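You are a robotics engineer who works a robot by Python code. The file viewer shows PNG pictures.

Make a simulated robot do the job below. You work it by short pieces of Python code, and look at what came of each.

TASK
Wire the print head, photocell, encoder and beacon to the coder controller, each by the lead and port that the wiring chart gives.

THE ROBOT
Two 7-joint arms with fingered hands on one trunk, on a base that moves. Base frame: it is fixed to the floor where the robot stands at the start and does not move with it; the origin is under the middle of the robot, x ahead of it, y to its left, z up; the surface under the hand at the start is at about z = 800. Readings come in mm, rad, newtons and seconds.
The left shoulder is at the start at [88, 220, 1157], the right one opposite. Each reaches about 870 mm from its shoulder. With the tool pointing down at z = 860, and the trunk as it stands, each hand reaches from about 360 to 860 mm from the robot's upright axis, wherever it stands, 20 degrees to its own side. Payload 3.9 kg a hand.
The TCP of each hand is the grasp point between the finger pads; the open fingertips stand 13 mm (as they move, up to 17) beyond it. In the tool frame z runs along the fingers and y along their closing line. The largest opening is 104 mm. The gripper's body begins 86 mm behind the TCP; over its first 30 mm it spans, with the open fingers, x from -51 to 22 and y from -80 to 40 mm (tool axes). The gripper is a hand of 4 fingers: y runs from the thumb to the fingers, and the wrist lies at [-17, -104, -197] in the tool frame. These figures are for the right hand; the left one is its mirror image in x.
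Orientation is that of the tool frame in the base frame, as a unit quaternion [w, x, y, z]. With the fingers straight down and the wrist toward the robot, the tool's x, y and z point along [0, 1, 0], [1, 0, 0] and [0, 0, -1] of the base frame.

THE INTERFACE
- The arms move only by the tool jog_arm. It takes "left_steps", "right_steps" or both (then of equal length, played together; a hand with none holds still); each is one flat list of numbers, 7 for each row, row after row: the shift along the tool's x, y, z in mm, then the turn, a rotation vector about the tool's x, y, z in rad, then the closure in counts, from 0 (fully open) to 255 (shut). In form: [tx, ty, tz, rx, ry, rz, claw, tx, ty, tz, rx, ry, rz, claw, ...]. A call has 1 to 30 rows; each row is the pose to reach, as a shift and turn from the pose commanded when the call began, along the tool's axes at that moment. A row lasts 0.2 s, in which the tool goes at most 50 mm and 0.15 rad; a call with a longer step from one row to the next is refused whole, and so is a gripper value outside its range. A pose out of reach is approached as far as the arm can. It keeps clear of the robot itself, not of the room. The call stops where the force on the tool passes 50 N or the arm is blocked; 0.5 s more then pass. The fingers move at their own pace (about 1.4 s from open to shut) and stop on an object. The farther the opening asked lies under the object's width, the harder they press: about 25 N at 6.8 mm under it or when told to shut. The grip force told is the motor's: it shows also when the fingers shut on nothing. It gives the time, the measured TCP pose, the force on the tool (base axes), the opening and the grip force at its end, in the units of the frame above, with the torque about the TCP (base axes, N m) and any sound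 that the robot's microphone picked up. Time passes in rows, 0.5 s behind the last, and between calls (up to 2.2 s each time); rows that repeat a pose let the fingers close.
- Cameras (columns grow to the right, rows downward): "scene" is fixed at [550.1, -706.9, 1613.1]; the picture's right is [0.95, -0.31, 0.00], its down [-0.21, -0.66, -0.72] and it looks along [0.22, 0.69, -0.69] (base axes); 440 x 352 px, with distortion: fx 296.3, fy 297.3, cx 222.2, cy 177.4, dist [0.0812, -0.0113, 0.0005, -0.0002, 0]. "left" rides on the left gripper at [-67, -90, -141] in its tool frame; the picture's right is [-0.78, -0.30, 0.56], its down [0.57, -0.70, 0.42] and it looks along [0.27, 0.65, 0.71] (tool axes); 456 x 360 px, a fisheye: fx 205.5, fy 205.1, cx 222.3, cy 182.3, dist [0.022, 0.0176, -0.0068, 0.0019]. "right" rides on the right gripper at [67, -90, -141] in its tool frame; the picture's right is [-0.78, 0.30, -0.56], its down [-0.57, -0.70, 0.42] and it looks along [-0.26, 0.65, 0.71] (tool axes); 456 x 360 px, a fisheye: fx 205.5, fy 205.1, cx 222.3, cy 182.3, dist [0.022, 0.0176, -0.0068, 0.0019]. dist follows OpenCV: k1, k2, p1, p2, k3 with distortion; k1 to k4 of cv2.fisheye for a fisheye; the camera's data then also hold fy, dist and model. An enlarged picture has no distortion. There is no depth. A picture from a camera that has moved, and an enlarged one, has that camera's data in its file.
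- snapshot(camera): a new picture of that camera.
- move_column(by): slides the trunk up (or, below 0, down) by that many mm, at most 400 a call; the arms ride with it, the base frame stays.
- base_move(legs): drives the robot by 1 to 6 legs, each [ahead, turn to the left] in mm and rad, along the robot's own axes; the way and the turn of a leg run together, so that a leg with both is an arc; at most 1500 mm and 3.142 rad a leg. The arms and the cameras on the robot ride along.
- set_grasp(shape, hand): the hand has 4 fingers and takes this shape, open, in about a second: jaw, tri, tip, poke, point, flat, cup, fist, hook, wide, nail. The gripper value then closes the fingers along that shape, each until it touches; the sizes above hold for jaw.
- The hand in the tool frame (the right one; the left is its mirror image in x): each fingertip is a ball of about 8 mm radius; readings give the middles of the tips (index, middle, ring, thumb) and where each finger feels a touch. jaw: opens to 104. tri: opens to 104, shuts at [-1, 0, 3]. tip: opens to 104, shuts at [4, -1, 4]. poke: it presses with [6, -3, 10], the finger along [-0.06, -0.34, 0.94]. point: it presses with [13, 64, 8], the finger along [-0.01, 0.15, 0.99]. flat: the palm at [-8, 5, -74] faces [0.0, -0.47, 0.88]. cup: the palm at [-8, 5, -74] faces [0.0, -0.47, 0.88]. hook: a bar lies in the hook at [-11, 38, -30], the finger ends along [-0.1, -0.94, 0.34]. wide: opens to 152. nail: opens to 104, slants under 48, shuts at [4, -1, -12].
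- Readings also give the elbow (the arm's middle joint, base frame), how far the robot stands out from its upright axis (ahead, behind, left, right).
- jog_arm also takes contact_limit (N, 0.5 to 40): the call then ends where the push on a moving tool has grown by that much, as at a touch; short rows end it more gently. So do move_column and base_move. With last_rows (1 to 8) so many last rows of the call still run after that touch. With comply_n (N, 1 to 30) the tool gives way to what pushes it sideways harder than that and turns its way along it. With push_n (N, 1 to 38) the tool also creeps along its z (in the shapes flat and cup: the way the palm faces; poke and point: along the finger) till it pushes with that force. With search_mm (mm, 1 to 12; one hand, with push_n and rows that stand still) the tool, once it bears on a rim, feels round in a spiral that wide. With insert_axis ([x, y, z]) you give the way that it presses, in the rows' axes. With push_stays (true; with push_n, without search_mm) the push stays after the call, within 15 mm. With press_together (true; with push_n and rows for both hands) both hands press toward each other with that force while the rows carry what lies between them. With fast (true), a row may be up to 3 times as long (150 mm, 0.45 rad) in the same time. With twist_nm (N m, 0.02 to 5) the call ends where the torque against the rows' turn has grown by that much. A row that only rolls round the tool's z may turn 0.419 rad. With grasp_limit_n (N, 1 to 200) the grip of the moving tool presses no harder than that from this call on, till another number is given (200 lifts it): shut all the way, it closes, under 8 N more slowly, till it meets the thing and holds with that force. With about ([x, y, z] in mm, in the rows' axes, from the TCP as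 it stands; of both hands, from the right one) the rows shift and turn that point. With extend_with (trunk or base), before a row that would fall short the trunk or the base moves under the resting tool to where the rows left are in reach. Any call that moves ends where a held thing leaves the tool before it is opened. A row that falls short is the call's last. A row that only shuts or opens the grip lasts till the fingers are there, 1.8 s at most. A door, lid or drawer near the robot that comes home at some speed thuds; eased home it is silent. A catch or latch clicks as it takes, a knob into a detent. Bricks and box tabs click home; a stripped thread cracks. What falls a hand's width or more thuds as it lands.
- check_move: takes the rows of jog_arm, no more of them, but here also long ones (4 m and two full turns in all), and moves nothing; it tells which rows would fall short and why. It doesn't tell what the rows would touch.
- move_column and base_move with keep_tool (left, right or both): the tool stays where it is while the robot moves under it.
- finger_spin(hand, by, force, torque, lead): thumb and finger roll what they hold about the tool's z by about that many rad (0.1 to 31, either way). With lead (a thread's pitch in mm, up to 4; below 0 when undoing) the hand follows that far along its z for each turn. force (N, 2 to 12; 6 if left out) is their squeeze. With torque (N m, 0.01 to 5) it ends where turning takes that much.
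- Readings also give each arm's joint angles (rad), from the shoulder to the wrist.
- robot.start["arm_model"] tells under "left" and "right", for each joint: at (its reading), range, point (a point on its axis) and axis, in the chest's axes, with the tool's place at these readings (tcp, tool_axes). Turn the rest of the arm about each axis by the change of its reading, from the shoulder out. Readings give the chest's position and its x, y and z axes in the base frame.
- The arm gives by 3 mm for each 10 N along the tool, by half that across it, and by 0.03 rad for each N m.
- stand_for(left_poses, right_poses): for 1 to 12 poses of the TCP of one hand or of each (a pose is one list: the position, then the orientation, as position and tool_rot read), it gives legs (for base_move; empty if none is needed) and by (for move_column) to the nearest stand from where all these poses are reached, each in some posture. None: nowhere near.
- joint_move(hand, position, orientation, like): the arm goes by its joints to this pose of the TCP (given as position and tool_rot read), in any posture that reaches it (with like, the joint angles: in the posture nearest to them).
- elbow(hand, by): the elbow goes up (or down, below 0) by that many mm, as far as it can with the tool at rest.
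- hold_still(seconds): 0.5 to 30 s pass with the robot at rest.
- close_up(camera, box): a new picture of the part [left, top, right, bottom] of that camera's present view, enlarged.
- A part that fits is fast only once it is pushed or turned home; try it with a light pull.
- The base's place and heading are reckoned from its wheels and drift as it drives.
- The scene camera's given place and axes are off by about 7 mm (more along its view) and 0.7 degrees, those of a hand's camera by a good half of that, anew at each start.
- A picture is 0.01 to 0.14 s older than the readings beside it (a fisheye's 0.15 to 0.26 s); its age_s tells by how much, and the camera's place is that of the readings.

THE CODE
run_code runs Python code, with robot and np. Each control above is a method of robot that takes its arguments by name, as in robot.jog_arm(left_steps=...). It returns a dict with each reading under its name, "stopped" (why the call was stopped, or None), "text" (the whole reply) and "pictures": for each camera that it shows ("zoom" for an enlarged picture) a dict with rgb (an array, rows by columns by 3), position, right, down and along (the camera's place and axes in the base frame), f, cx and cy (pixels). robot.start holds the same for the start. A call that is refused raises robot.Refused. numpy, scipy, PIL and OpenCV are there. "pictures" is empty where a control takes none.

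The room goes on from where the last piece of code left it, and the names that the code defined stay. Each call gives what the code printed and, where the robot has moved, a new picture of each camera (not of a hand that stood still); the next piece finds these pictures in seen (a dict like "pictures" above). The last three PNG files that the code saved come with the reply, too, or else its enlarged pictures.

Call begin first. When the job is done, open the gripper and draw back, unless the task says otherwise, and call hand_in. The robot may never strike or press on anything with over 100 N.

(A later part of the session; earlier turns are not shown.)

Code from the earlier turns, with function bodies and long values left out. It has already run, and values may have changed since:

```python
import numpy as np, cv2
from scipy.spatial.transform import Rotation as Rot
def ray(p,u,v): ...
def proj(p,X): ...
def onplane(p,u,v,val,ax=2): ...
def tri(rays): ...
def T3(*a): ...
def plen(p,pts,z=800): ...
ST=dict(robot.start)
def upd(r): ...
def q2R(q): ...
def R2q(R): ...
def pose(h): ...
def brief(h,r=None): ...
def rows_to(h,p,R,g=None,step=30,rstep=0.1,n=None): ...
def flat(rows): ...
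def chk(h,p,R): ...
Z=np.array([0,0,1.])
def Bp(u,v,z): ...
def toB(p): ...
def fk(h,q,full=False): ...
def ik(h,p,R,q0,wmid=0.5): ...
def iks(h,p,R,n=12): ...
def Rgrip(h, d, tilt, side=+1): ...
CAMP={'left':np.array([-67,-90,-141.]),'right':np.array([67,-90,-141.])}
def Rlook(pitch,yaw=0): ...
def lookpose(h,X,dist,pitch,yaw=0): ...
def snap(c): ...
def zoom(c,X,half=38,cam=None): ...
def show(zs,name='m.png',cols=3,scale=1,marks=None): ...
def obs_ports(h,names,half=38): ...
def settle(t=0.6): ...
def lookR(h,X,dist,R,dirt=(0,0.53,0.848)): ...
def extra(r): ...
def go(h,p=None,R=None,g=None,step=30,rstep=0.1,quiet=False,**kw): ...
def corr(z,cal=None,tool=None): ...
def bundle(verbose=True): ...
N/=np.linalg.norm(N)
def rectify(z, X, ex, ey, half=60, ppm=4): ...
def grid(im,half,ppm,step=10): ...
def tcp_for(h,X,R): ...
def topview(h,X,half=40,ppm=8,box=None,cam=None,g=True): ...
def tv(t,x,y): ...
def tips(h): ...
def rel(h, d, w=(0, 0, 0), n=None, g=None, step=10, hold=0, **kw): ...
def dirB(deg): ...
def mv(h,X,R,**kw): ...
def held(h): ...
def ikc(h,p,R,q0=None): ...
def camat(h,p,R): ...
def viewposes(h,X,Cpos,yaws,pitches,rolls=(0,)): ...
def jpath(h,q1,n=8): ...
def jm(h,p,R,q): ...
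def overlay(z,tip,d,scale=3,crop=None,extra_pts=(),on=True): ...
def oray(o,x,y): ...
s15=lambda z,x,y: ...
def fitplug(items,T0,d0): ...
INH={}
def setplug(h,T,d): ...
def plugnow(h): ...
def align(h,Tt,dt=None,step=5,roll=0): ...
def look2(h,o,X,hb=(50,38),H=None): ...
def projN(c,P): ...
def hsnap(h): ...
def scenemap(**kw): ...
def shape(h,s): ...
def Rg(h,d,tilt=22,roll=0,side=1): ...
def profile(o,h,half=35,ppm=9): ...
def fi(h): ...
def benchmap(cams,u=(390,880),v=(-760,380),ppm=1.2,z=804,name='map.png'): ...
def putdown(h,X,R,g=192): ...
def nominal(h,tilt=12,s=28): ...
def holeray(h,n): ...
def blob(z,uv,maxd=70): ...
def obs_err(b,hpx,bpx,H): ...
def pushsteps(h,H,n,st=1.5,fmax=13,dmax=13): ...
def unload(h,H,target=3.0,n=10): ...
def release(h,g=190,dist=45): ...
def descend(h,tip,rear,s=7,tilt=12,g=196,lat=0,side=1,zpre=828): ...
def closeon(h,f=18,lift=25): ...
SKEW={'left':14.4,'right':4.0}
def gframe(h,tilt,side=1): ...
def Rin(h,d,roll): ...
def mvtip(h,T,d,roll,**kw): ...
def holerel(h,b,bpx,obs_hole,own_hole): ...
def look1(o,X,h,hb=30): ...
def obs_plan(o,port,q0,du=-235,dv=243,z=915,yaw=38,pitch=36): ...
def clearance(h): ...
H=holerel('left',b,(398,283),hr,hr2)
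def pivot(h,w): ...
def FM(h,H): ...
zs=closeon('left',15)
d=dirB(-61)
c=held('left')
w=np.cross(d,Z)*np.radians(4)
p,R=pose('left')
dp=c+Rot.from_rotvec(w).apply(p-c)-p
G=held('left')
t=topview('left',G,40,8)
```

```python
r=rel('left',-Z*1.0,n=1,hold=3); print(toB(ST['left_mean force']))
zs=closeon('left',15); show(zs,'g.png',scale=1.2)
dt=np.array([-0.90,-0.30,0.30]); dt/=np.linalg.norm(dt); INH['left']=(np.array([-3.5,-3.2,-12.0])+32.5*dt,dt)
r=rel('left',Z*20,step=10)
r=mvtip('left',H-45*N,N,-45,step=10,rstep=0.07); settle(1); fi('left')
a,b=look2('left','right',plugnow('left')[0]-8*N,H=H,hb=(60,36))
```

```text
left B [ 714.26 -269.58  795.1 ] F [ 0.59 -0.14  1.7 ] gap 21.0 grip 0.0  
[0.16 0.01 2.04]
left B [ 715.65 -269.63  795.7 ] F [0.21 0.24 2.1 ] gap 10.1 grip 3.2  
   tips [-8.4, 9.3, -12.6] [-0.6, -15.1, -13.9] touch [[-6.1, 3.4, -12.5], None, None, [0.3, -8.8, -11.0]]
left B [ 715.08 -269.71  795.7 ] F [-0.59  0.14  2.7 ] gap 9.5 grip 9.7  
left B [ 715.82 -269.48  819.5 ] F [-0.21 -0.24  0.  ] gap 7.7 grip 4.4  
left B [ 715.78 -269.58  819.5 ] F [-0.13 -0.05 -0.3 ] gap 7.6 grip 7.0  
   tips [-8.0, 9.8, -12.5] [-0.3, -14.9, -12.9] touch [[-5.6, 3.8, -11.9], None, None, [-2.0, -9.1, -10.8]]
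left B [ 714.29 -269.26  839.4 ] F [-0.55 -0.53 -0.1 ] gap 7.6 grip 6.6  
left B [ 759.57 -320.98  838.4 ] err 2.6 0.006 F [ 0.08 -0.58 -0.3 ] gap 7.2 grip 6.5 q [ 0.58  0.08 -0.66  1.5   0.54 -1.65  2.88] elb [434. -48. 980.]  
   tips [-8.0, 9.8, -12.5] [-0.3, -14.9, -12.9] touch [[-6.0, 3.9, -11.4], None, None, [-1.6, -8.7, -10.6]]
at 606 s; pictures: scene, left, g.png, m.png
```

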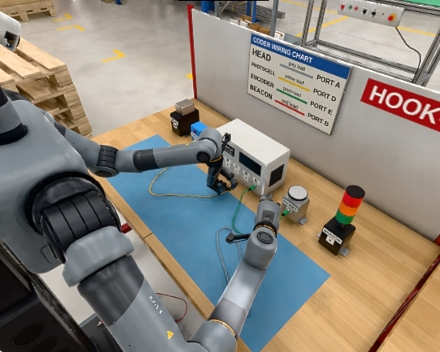

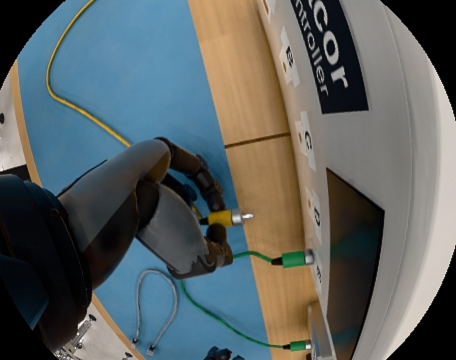

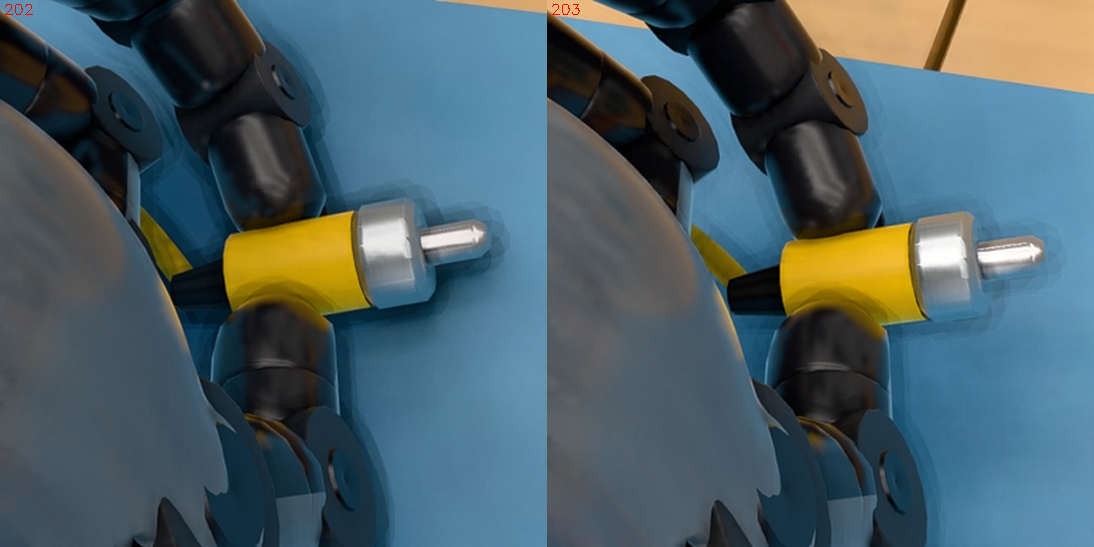

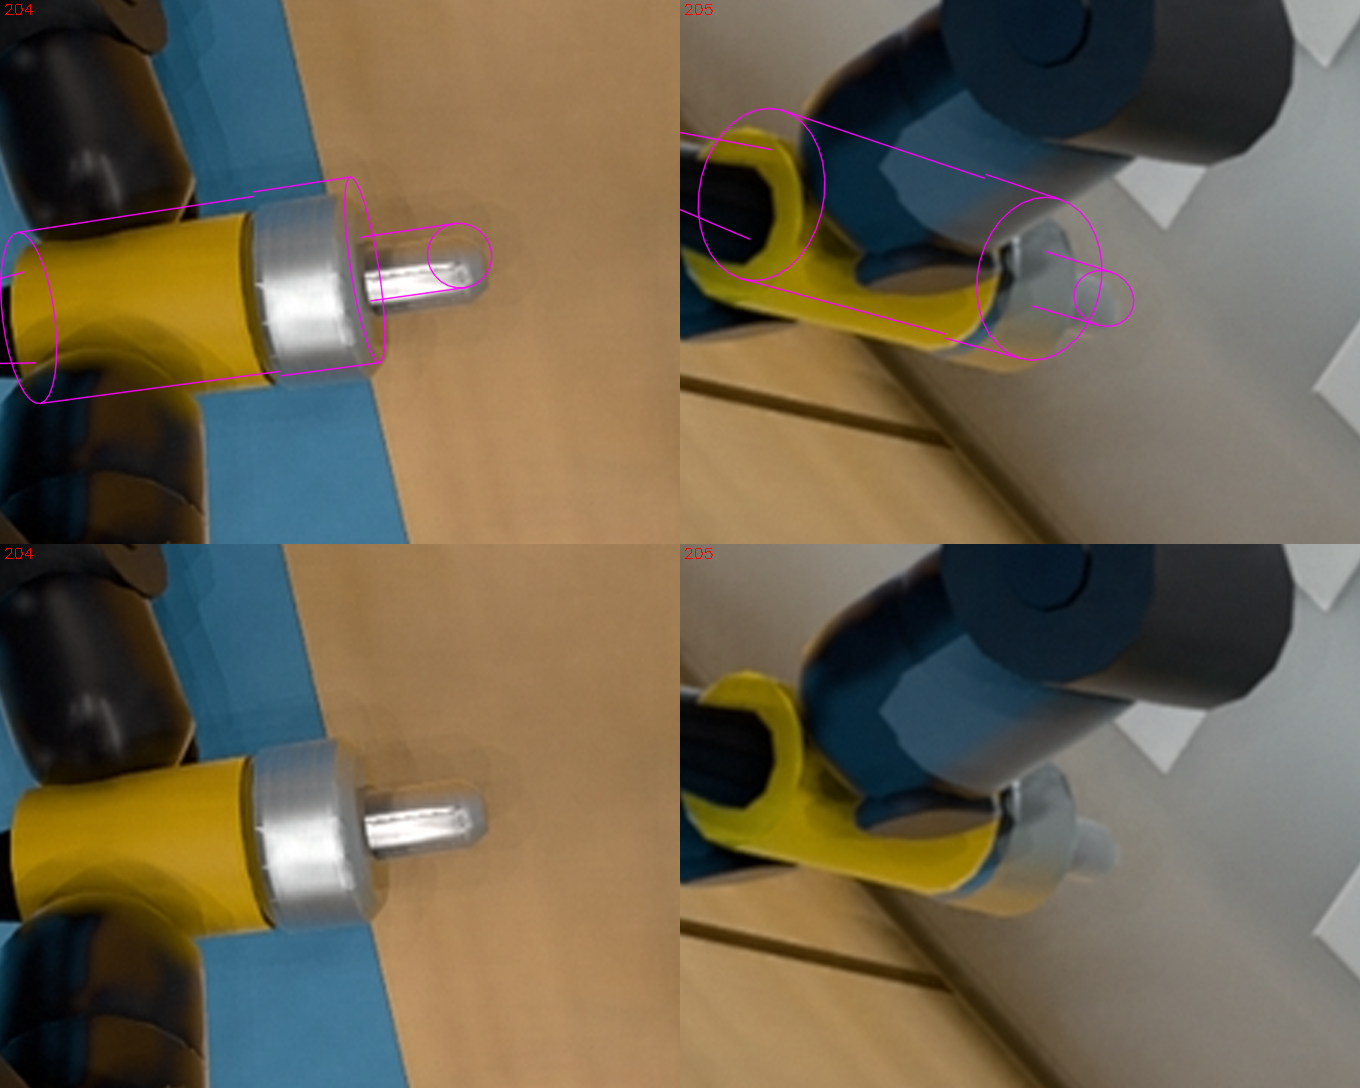

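```python
r=rel('left',-N*30,step=10)
SKEW['left']=10
d=dirB(-55); r=mv('left',Bp(715,-270,830),Rg('left',d,16),step=10,rstep=0.07)
r=rel('left',-Z*12,step=5); r=rel('left',-Z*12,step=0.8,contact_limit=2.5)
r=rel('left',[0,0,0],n=1,g=207,hold=2); settle(1)
G=held('left'); G[2]=807
t=topview('left',G,40,8); show([t,t['z']]); print(toB(held('left')),[toB(x) for x in tips('left')])
```

```text
left B [ 729.96 -319.5   838.8 ] F [ 0.2 -0.3 -0.2] gap 7.2 grip 6.8  
left B [ 713.97 -268.47  817.  ] err 1.5 0.008 F [ 0.5  -0.11 -0.7 ] gap 7.2 grip 6.4 q [ 0.74  0.42 -1.33  1.73  0.15 -1.66  2.29] elb [ 466.   31. 1022.]  
left B [ 714.72 -268.25  803.9 ] F [-0.13 -0.05  0.3 ] gap 7.2 grip 6.6  
left B [ 713.88 -269.2   796.2 ] F [-0.11 -0.5   1.9 ] gap 6.4 grip 10.5 stopped in row 14 (left hand): the force on the tool changed by as much as was asked; the commanded pose now lies on the row's line, as far along as the tool got ["stopped in row 14 (left hand): the force on the tool changed by as much as was asked; the commanded pose now lies on the row's line, as far along as the tool got"]
left B [ 713.25 -269.9   796.3 ] F [-0.8  -0.85  0.3 ] gap 21.3 grip 0.1  
[ 713.13 -271.02  809.68] [array([ 729.85, -261.22,  810.2 ]), array([ 698.1 , -281.49,  809.41])]
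at 620 s; pictures: scene, left, m.png
```

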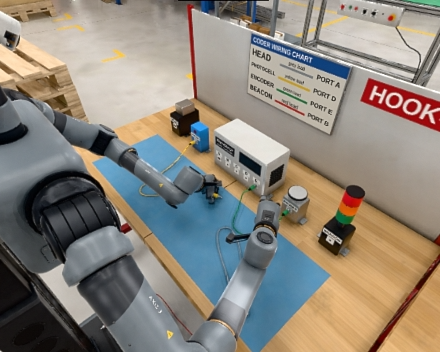

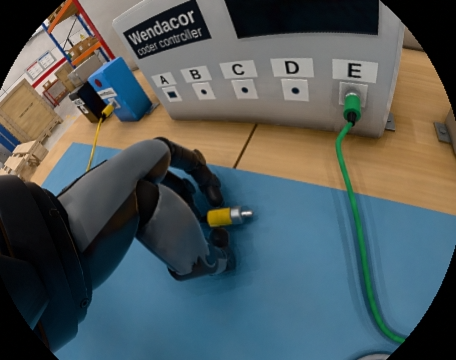

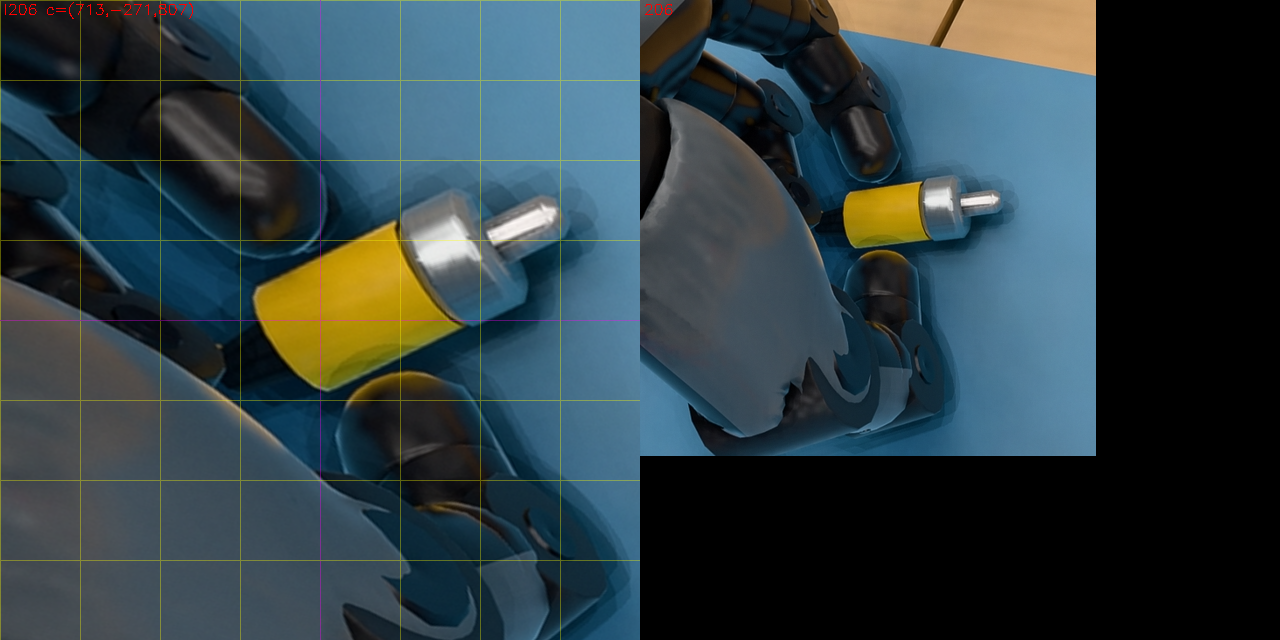

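```python
tip=tv(t,563,208); rear=tv(t,288,340); d=(tip-rear)/np.linalg.norm(tip-rear); G=rear+6.3*d; G[2]=811
SKEW['left']=6
r=mv('left',G,Rg('left',d,10,-2),step=3,rstep=0.04); settle(1)
e=G-held('left'); e[2]=0; r=rel('left',e,n=1,hold=1)
r=rel('left',-Z*6,step=0.6,contact_limit=3); r=rel('left',-Z*0.8,n=1,hold=3); print([toB(x) for x in tips('left')],toB(ST['left_mean force']))
G[2]=807; t=topview('left',G,40,8); show([t,t['z']]); print(toB(held('left')-G))
```

```text
left B [ 713.75 -270.77  797.6 ] err 0.7 0.011 F [-0.32  0.03  0.  ] gap 20.0 grip 0.1 q [ 0.77  0.45 -1.37  1.71  0.19 -1.53  2.07] elb [ 470.   38. 1031.]  
left B [ 713.54 -269.48  797.2 ] F [-0.03  0.45  0.  ] gap 20.0 grip 0.0  
left B [ 712.83 -270.38  795.  ] F [ 0.92 -1.16  1.6 ] gap 19.5 grip 0.1 stopped in row 8 (left hand): the force on the tool changed by as much as was asked; the commanded pose now lies on the row's line, as far along as the tool got ["stopped in row 8 (left hand): the force on the tool changed by as much as was asked; the commanded pose now lies on the row's line, as far along as the tool got"]
left B [ 712.42 -270.31  794.8 ] F [0.11 0.5  2.6 ] gap 19.5 grip 0.0  
[array([ 729.36, -267.83,  807.82]), array([ 696.22, -277.69,  807.4 ])] [ 0.44 -0.42  2.69]
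[-0.76  0.08  1.03]
at 629 s; pictures: scene, left, m.png
```

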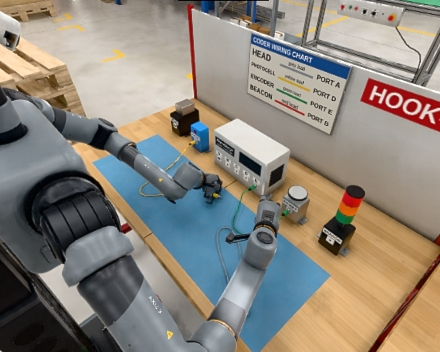

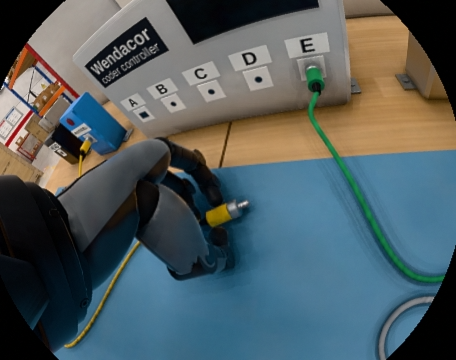

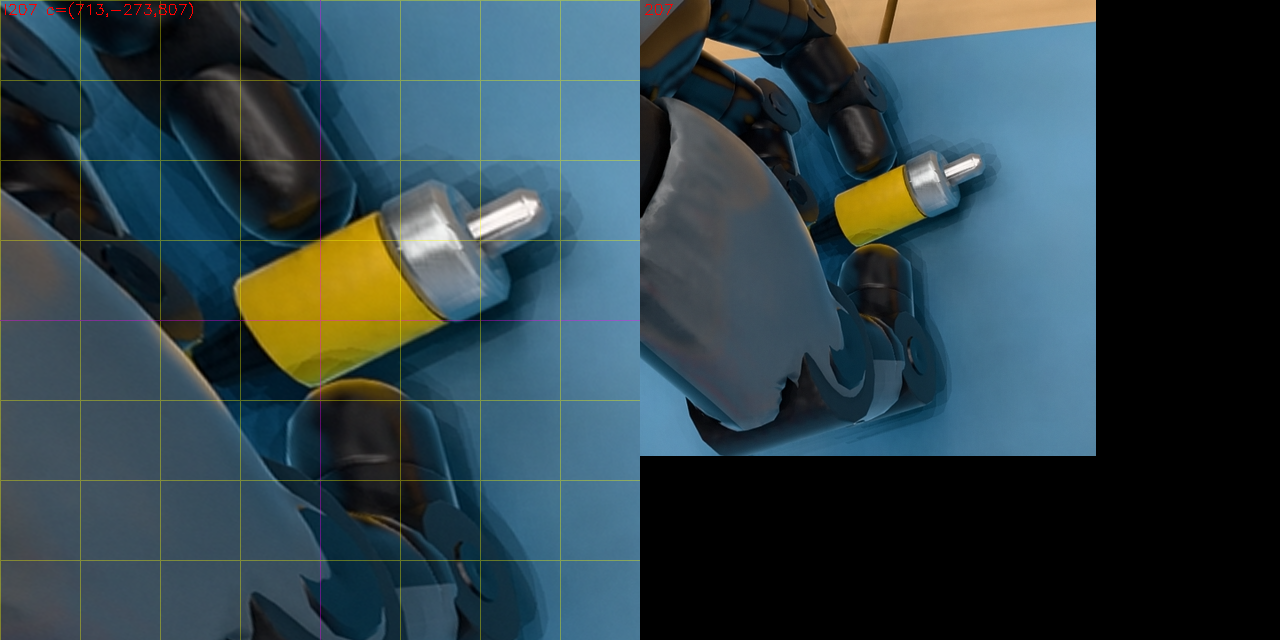

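```python
zs=closeon('left',15); show(zs,'g.png',scale=1.2)
if ST['left_grip_force']>13:
    dt=np.array([-0.94,-0.29,0.17]); dt/=np.linalg.norm(dt); INH['left']=(np.array([-4.5,-3.2,-12.0])+31.5*dt,dt)
    r=rel('left',Z*20,step=10)
    r=mvtip('left',H-40*N,N,-45,step=10,rstep=0.07); settle(1); fi('left')
    a,b=look2('left','right',plugnow('left')[0]-8*N,H=H,hb=(60,36))
```

```text
left B [ 712.3  -270.59  794.9 ] F [-0.45 -0.03  3.  ] gap 9.1 grip 5.0  
   tips [-8.1, 10.7, -11.9] [0.2, -15.4, -13.5] touch [[-6.6, 5.2, -11.7], None, None, [0.2, -10.4, -11.0]]
left B [ 712.17 -270.64  795.  ] F [ 0.75 -0.54  3.3 ] gap 7.9 grip 10.3  
left B [ 712.5 -268.6  819.8] F [-0.55  0.24  0.1 ] gap 7.4 grip 4.6  
left B [ 712.5 -268.6  819.7] F [ 0.32 -0.03 -0.2 ] gap 7.7 grip 6.8  
   tips [-8.4, 9.2, -12.3] [0.0, -14.4, -12.6] touch [[-7.5, 4.4, -10.3], None, None, [-2.2, -8.9, -12.2]]
at 634 s; pictures: scene, left, g.png
```

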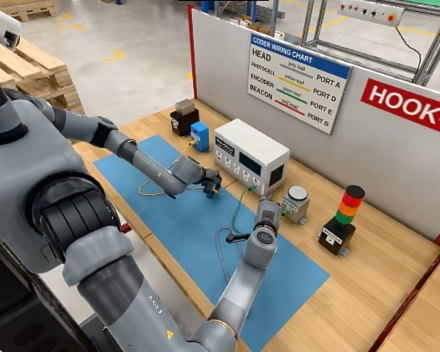

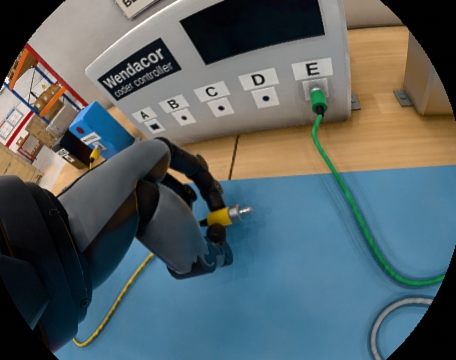

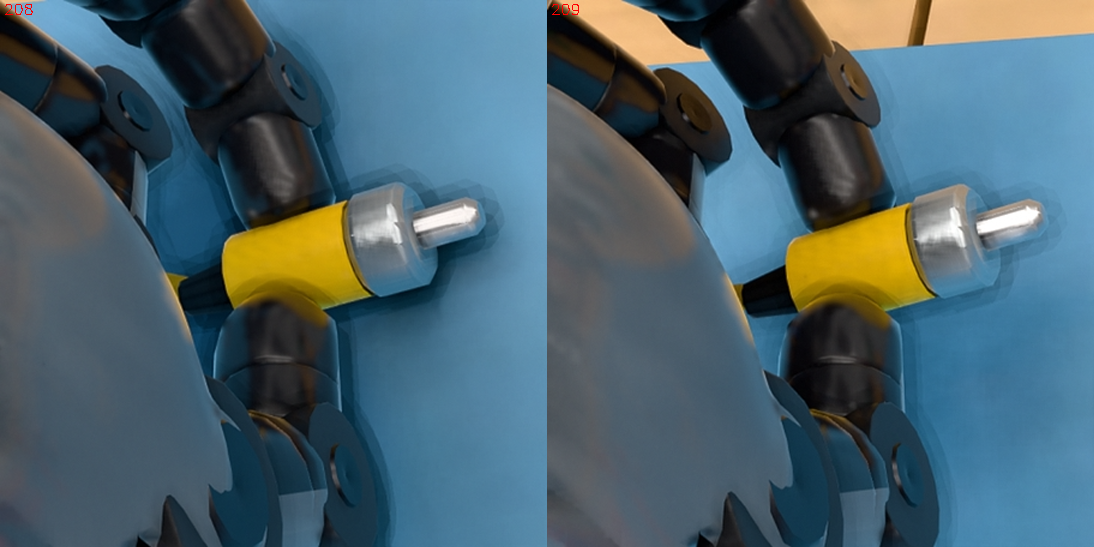

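```python
zs=[]
for f in (24,36):
    r=rel('left',[0,0,0],n=1,g=255,hold=5,grasp_limit_n=f); fi('left'); zs.append(zoom('left',held('left'),45))
show(zs,scale=1.2)
```

```text
left B [ 712.46 -268.7   819.7 ] F [-0.53  0.55 -0.2 ] gap 7.6 grip 10.8  
   tips [-8.4, 9.2, -12.3] [-0.1, -14.3, -13.7] touch [[-6.9, 3.9, -12.2], None, None, [-1.1, -7.7, -13.1]]
left B [ 712.5 -268.6  819.7] F [-0.01  0.22  0.3 ] gap 7.6 grip 10.7  
   tips [-8.4, 9.2, -12.3] [-0.1, -14.3, -13.7] touch [[-7.2, 3.8, -12.1], None, None, [-0.8, -8.2, -12.0]]
at 637 s; pictures: scene, m.png
```

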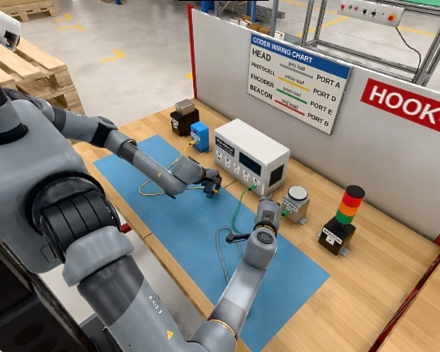

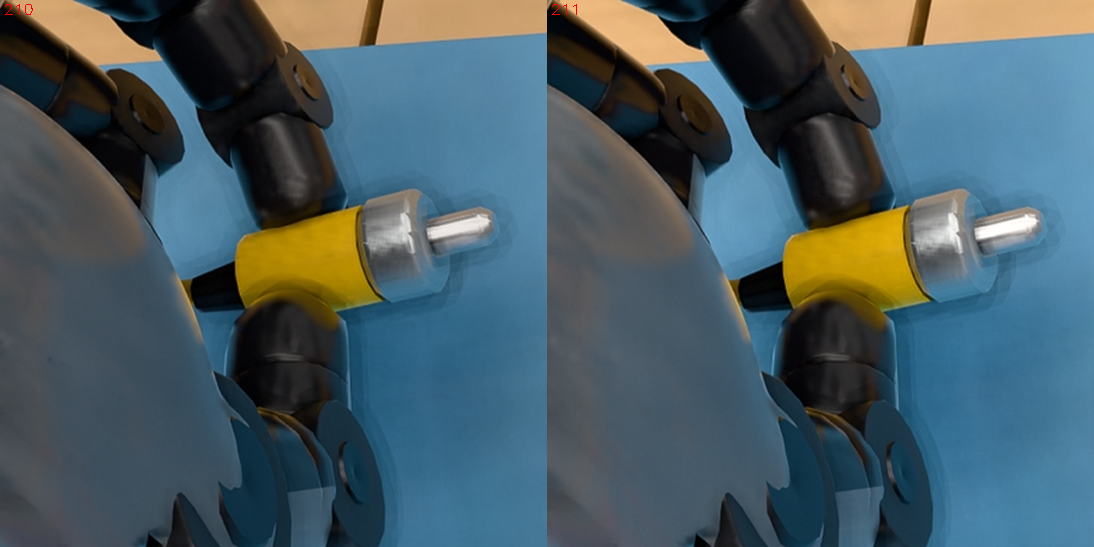

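```python
r=rel('left',[0,0,0],n=1,g=255,hold=1,grasp_limit_n=16)
r=rel('left',-Z*16,step=5); r=rel('left',-Z*12,step=0.8,contact_limit=2.5)
r=rel('left',-Z*0.5,n=1,hold=6); fi('left')
for i in range(5): r=rel('left',Z*1.2,n=3,hold=2)
fi('left'); show([zoom('left',held('left'),45)],scale=1.2)
```

```text
left B [ 712.46 -268.7   819.7 ] F [ 0.72  1.43 -0.4 ] gap 7.2 grip 7.9  
left B [ 712.92 -270.42  803.  ] F [-0.42  0.29  0.5 ] gap 7.1 grip 7.3  
left B [ 713.13 -271.7   794.9 ] F [0.14 0.59 1.  ] gap 7.3 grip 9.0 stopped in row 13 (left hand): the force on the tool changed by as much as was asked; the commanded pose now lies on the row's line, as far along as the tool got ["stopped in row 13 (left hand): the force on the tool changed by as much as was asked; the commanded pose now lies on the row's line, as far along as the tool got"]
left B [ 713.22 -271.74  795.  ] F [0.  0.  1.1] gap 7.2 grip 7.5  
   tips [-7.8, 8.9, -11.0] [0.0, -13.8, -13.2] touch [[-6.9, 4.3, -10.8], None, None, [-2.0, -8.8, -11.6]]
left B [ 713.2  -269.01  796.2 ] F [ 0.28 -0.12 -0.2 ] gap 6.8 grip 7.3  
left B [ 713.07 -269.06  798.1 ] F [0.46 0.56 0.5 ] gap 6.8 grip 7.3  
left B [ 712.23 -269.25  799.5 ] F [ 0.21 -0.53 -0.4 ] gap 6.8 grip 7.5  
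left B [ 712.95 -270.1   799.7 ] F [-0.49 -0.12  0.3 ] gap 6.8 grip 7.2  
left B [ 712.37 -269.42  800.8 ] F [-0.   -0.76  0.4 ] gap 6.8 grip 7.4  
   tips [-7.8, 8.9, -11.0] [0.2, -14.6, -13.1] touch [[-6.8, 3.7, -11.2], None, None, [-2.7, -8.8, -12.0]]
at 649 s; pictures: scene, left, m.png
```

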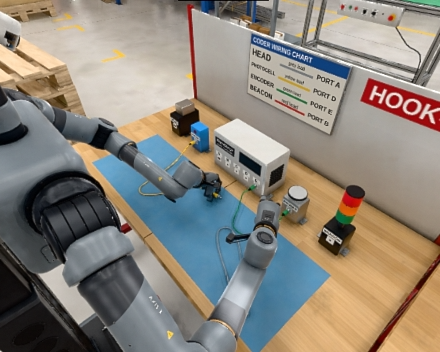

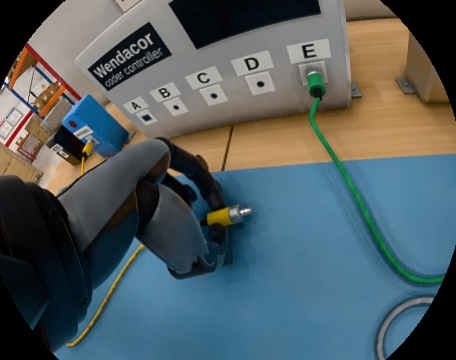

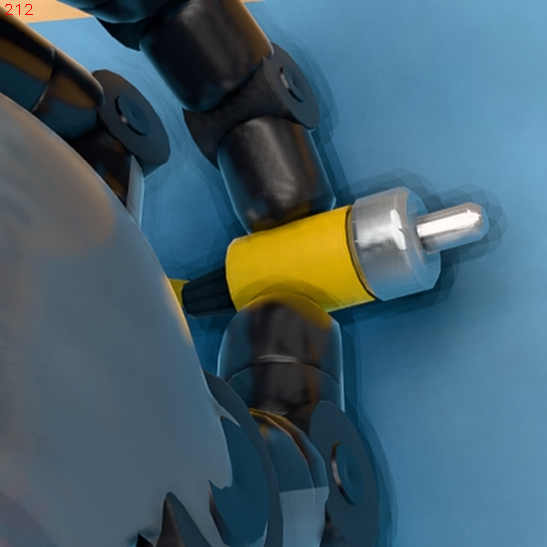

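```python
r=rel('left',-Z*9,step=0.8,contact_limit=2.0)
r=rel('left',[0,0,0],n=1,g=203,hold=2); settle(1)
r=rel('left',-Z*2,step=0.5,contact_limit=1.5); settle(); print([toB(x) for x in tips('left')],toB(ST['left_mean force']))
G=held('left'); G[2]=807; t=topview('left',G,40,8); show([t,t['z']])
```

```text
left B [ 713.67 -270.19  794.9 ] F [ 0.37 -0.92 -0.2 ] gap 7.4 grip 8.7 stopped in row 11 (left hand): the force on the tool changed by as much as was asked; the commanded pose now lies on the row's line, as far along as the tool got ["stopped in row 11 (left hand): the force on the tool changed by as much as was asked; the commanded pose now lies on the row's line, as far along as the tool got"]
left B [ 713.67 -270.19  794.8 ] F [-0.91  0.17  0.  ] gap 22.5 grip 0.0  
left B [ 713.95 -270.31  794.6 ] F [-0.43  0.51  0.3 ] gap 22.5 grip 0.1 stopped in row 4 (left hand): the force on the tool changed by as much as was asked; the commanded pose now lies on the row's line, as far along as the tool got ["stopped in row 4 (left hand): the force on the tool changed by as much as was asked; the commanded pose now lies on the row's line, as far along as the tool got"]
[array([ 731.5 , -267.76,  807.9 ]), array([ 697.4 , -279.1 ,  807.82])] [0.22 0.   1.16]
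at 656 s; pictures: scene, left, m.png
```

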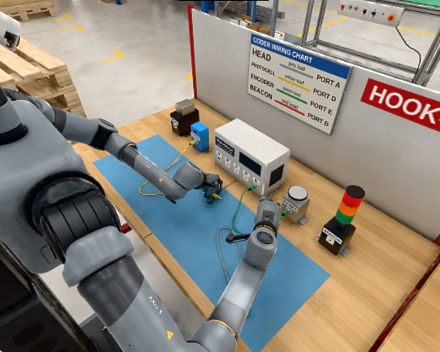

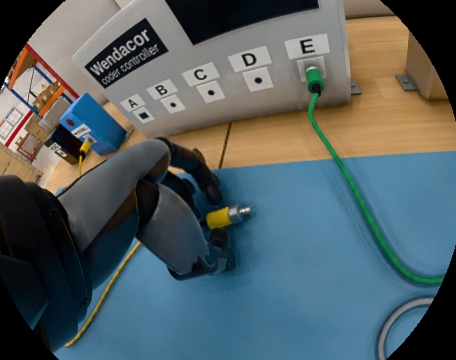

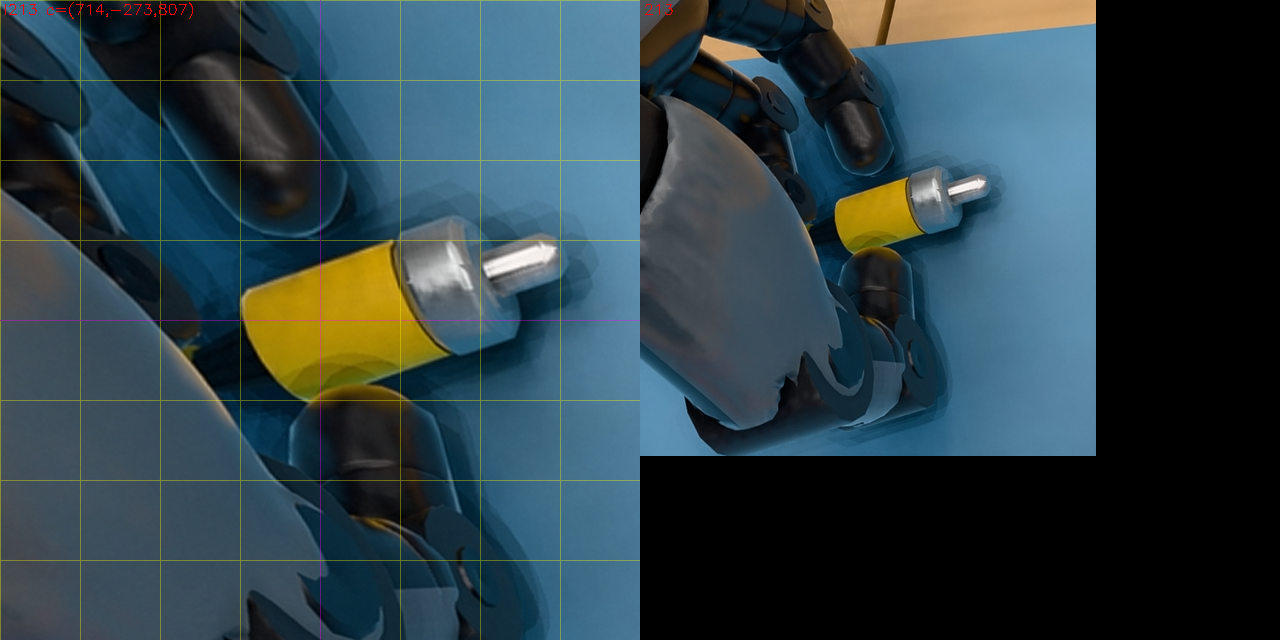

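```python
r=rel('left',Z*0.4,n=1,hold=2); print(toB(ST['left_mean force']))
r=rel('left',[0,0,0],n=1,g=255,hold=3,grasp_limit_n=5); fi('left'); print(toB(ST['left_mean force']))
r=rel('left',Z*4,n=6,hold=1); r=rel('left',Z*14,n=6,hold=2); fi('left')
for f in (10,15): r=rel('left',[0,0,0],n=1,g=255,hold=3,grasp_limit_n=f)
fi('left'); show([zoom('left',held('left'),45)],scale=1.2)
```

```text
left B [ 713.3  -270.04  795.1 ] F [-0.08 -0.18  0.8 ] gap 21.9 grip 0.0  
[0.42 0.24 0.58]
left B [ 713.39 -270.08  795.1 ] F [-0.22 -0.01  1.3 ] gap 8.1 grip 4.8  
   tips [-8.1, 9.8, -12.1] [0.2, -15.6, -14.5] touch [[-5.5, 3.7, -12.0], None, None, [-2.0, -8.9, -13.6]]
[0.05 0.1  0.43]
left B [ 711.66 -269.55  799.5 ] F [0.32 0.74 0.  ] gap 8.1 grip 5.0  
left B [ 712.4  -269.87  813.3 ] F [ 0.91  0.59 -0.2 ] gap 9.1 grip 4.9  
   tips [-8.3, 8.9, -11.8] [-0.2, -15.7, -13.2] touch [[-5.9, 4.0, -11.4], None, None, [-1.2, -8.7, -13.2]]
left B [ 712.45 -270.    813.2 ] F [ 0.28 -0.12 -0.4 ] gap 7.4 grip 9.8  
left B [ 712.45 -270.    813.2 ] F [-0.89 -0.05  0.2 ] gap 6.2 grip 15.0  
   tips [-8.3, 8.6, -12.0] [0.9, -14.3, -12.5] touch [[-5.9, 4.3, -12.0], None, None, [-1.7, -9.5, -12.7]]
at 663 s; pictures: scene, left, m.png
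```

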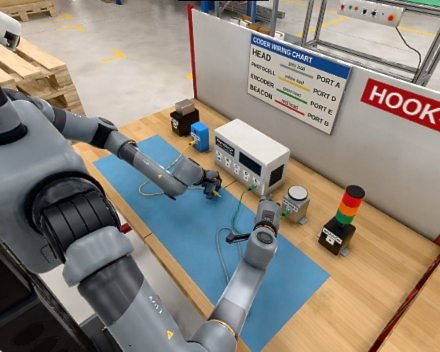

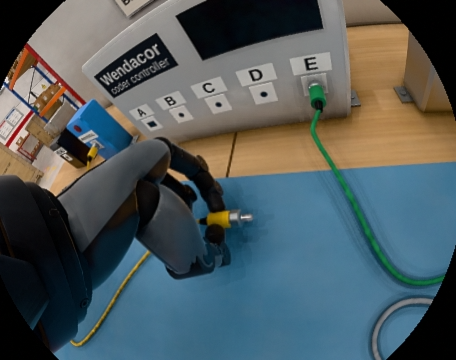

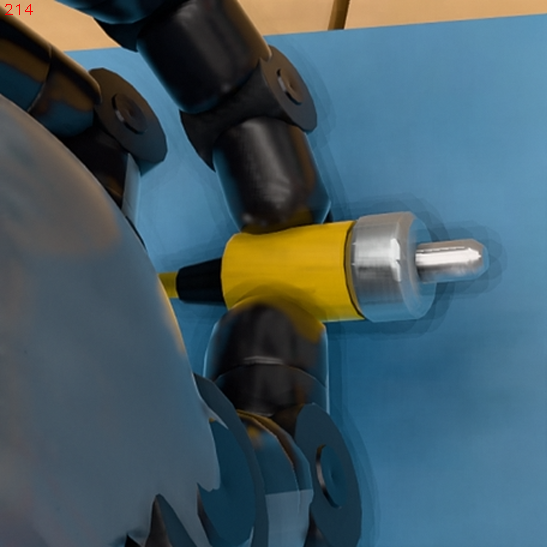

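```python
r=rel('left',[0,0,0],n=1,g=255,hold=3,grasp_limit_n=19)
dt=np.array([-0.905,-0.40,0.15]); dt/=np.linalg.norm(dt); INH['left']=(np.array([-4.0,-3.2,-12.0])+32*dt,dt)
r=rel('left',Z*25,step=10)
r=mvtip('left',H-35*N,N,-45,step=10,rstep=0.07); settle(1); fi('left')
a,b=look2('left','right',plugnow('left')[0]-8*N,H=H,hb=(60,36))
```

```text
left B [ 712.45 -270.    813.2 ] F [ 0.21 -0.53  0.7 ] gap 6.2 grip 19.1  
left B [ 712.86 -269.3   840.3 ] F [ 0.21  0.24 -0.9 ] gap 6.2 grip 18.8  
left B [ 764.54 -320.83  838.  ] err 1.7 0.006 F [ 1.26 -0.11 -0.1 ] gap 4.8 grip 19.1 q [ 0.74  0.13 -0.68  1.33  0.84 -1.68  2.86] elb [ 475.  -43. 1014.]  
   tips [-8.3, 8.6, -12.0] [2.4, -14.2, -12.8] touch [[-4.5, 4.1, -11.6], None, None, [0.0, -9.4, -11.1]]
at 671 s; pictures: scene, left, m.png
```

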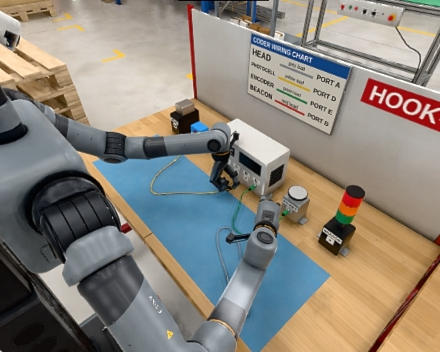

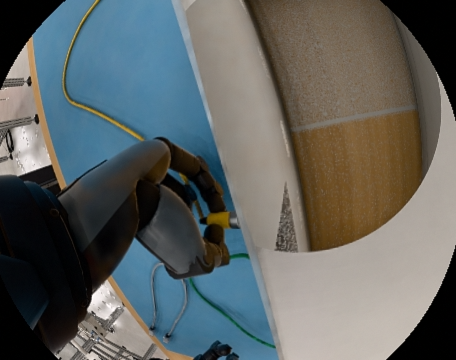

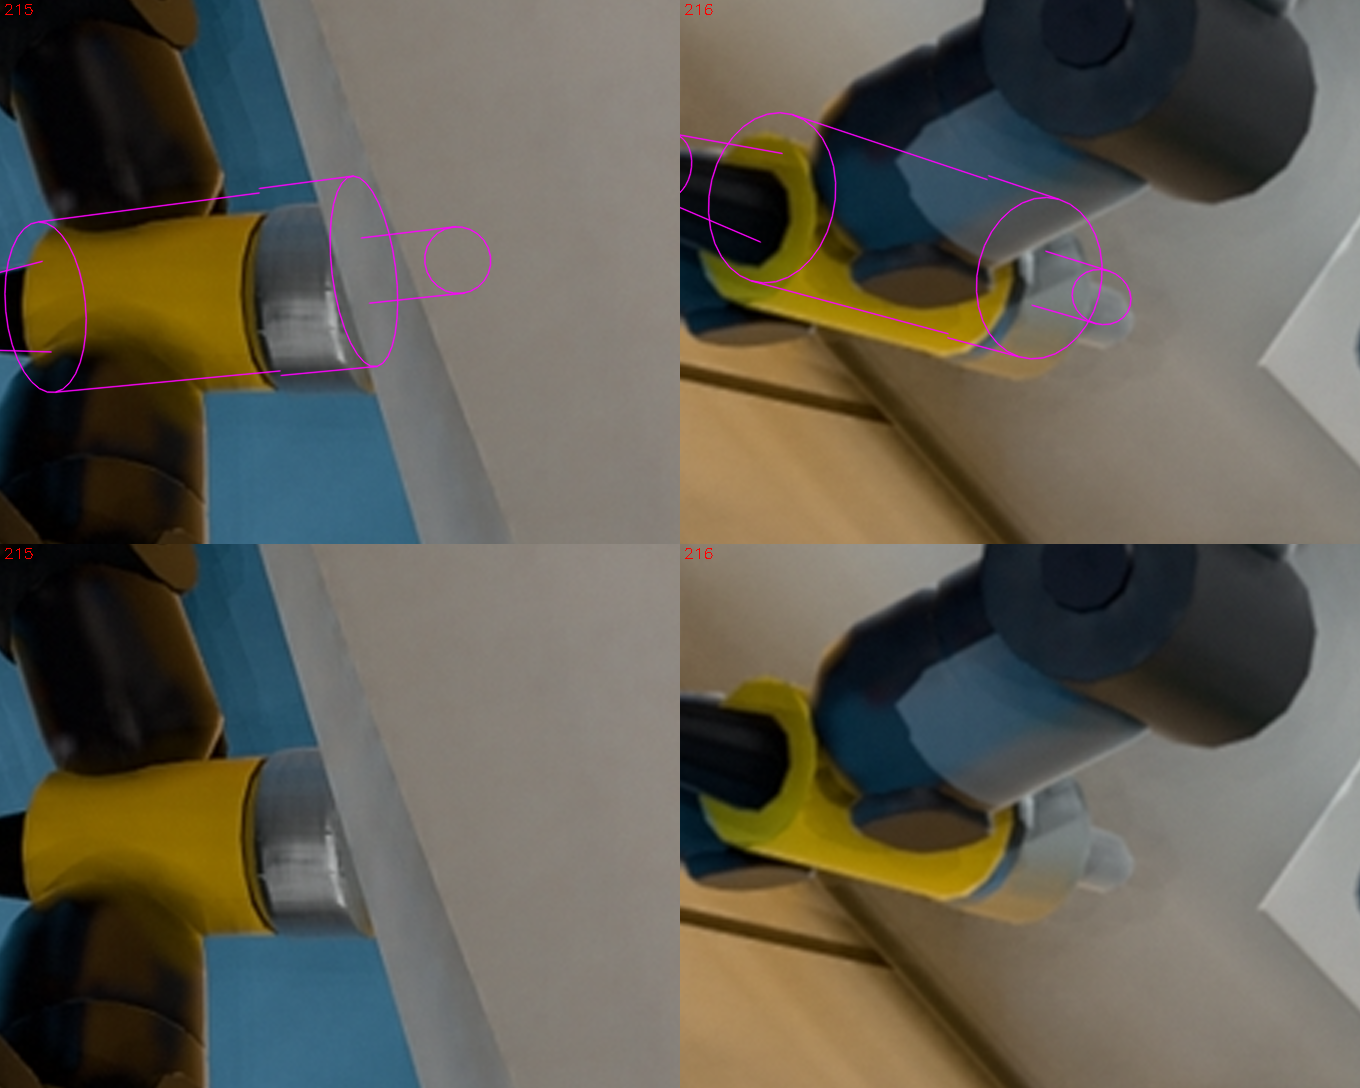

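```python
p,R=pose('left'); print('cam',toB(p+R@CAMP['left']))
r=rel('left',-N*25,step=8); settle(1)
a,b=look2('left','right',plugnow('left')[0]-8*N,H=H,hb=(60,36))
```

```text
cam [ 839.89 -244.95  982.72]
left B [ 740.64 -320.48  836.7 ] F [ 0.16  0.37 -0.4 ] gap 4.7 grip 18.8
at 674 s; pictures: scene, left, m.png
```

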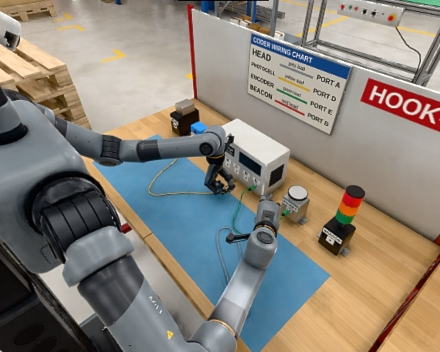

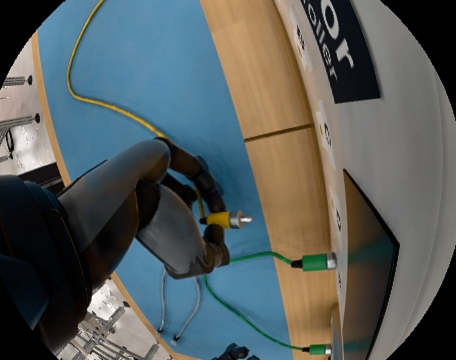

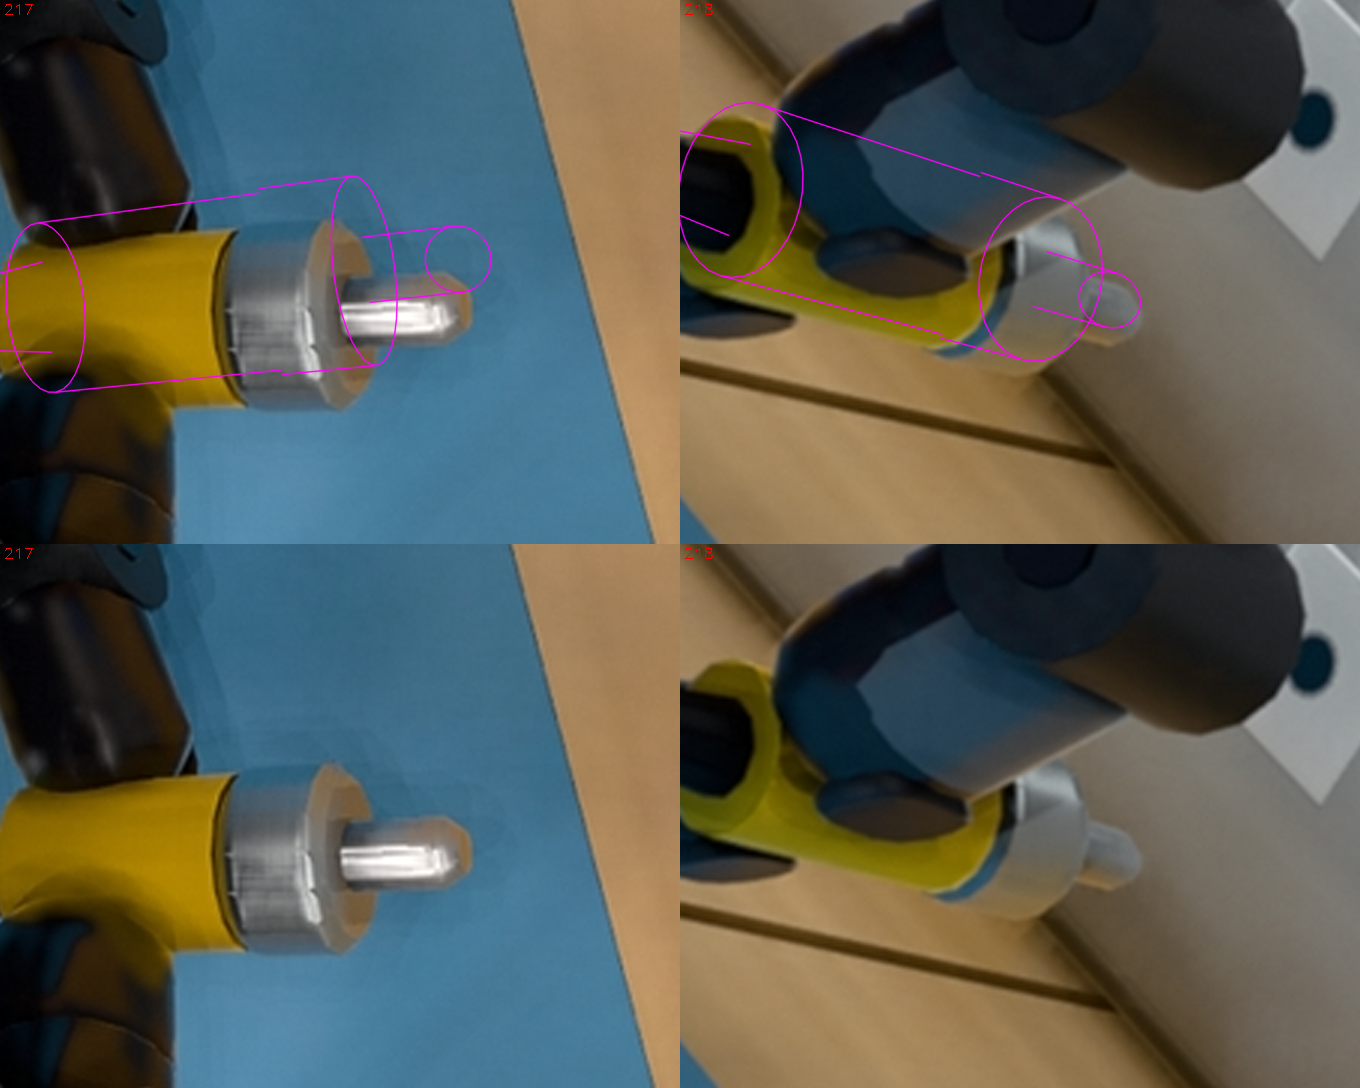

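```python
it=[(a,'p',2.5,438,307),(a,'e','col',290,221),(a,'e','col',300,409),(a,'e','body',225,231),(a,'e','body',25,243),(a,'e','body',235,407),(a,'e','body',180,407),(a,'e','pin',390,275),(a,'e','pin',390,344),
    (b,'p',2.5,432,314),(b,'e','body',40,292),(b,'e','body',230,343),(b,'e','col',300,368),(b,'e','body',55,118),(b,'e','body',85,125),(b,'p',38,20,200)]
T,d=fitplug(it,*plugnow('left')); setplug('left',T,d); print(INH['left'],clearance('left'))
R=Rin('left',N,-45); p=H+10*N-R@INH['left'][0]; print('cam at seat',toB(p+R@CAMP['left']),'flange',toB(p+R@np.array([-22,-50,-95])),chk('left',p,R))
```

```text
tip [ 773.35 -316.34  846.51] yaw -2.7 pitch 1.6 res [ 0.1  -0.04  0.01  0.05  0.01 -0.08 -0.1   0.1   0.01  0.23  0.05  0.16 -0.16 -0.3  -0.27 -0.08  0.16 -0.19 -0.01 -0.16  0.17  0.35  0.15  0.02
 -0.01]
(array([-28.99, -17.46,  -4.85]), array([-0.88, -0.45,  0.17])) {'ip': -1.6, 'mcp': -5.3}
cam at seat [ 887.81 -236.69  982.55] flange [ 838.28 -267.27  934.05] every row is in reach
left fingertips at the last pose, as now bent (base frame): [[866.0, 43.0, 842.0], [840.0, 53.0, 884.0], [827.0, 42.0, 895.0], [873.0, 30.0, 861.0]]
at 674 s; pictures: scene
```

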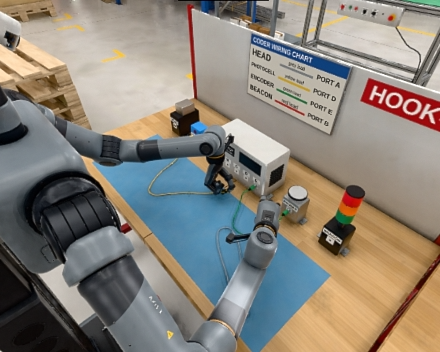

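```python
r=rel('left',[0,0,0],n=1,g=255,hold=2,grasp_limit_n=10)
SKEW['left']=20; d=dirB(-55); r=mv('left',Bp(715,-270,830),Rg('left',d,10),step=10,rstep=0.07)
r=rel('left',-Z*12,step=5); r=rel('left',-Z*12,step=0.8,contact_limit=2.0)
r=rel('left',[0,0,0],n=1,g=203,hold=2); settle(1)
G=held('left'); G[2]=807
t=topview('left',G,40,8); show([t,t['z']]); print(toB(held('left')),[toB(x) for x in tips('left')])
```

```text
left B [ 740.89 -320.92  836.8 ] F [-0.32  0.03  0.1 ] gap 4.2 grip 10.8  
left B [ 713.57 -267.65  818.  ] err 1.3 0.008 F [ 0.54 -0.01 -0.4 ] gap 4.2 grip 10.6 q [ 0.88  0.35 -1.38  1.64  0.38 -1.81  2.43] elb [ 494.    3. 1042.]  
left B [ 713.53 -268.5   806.8 ] F [ 0.89  0.81 -0.4 ] gap 4.2 grip 9.7  
left B [ 712.49 -268.38  797.3 ] F [ 1.12 -0.7   1.1 ] gap 4.3 grip 10.1 stopped in row 13 (left hand): the force on the tool changed by as much as was asked; the commanded pose now lies on the row's line, as far along as the tool got ["stopped in row 13 (left hand): the force on the tool changed by as much as was asked; the commanded pose now lies on the row's line, as far along as the tool got"]
left B [ 712.58 -268.42  797.  ] F [ 0.32 -0.03  0.1 ] gap 22.0 grip 0.0  
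[ 713.7  -270.3   810.24] [array([ 728.62, -257.53,  809.99]), array([ 699.68, -282.83,  811.09])]
at 686 s; pictures: scene, left, m.png
```

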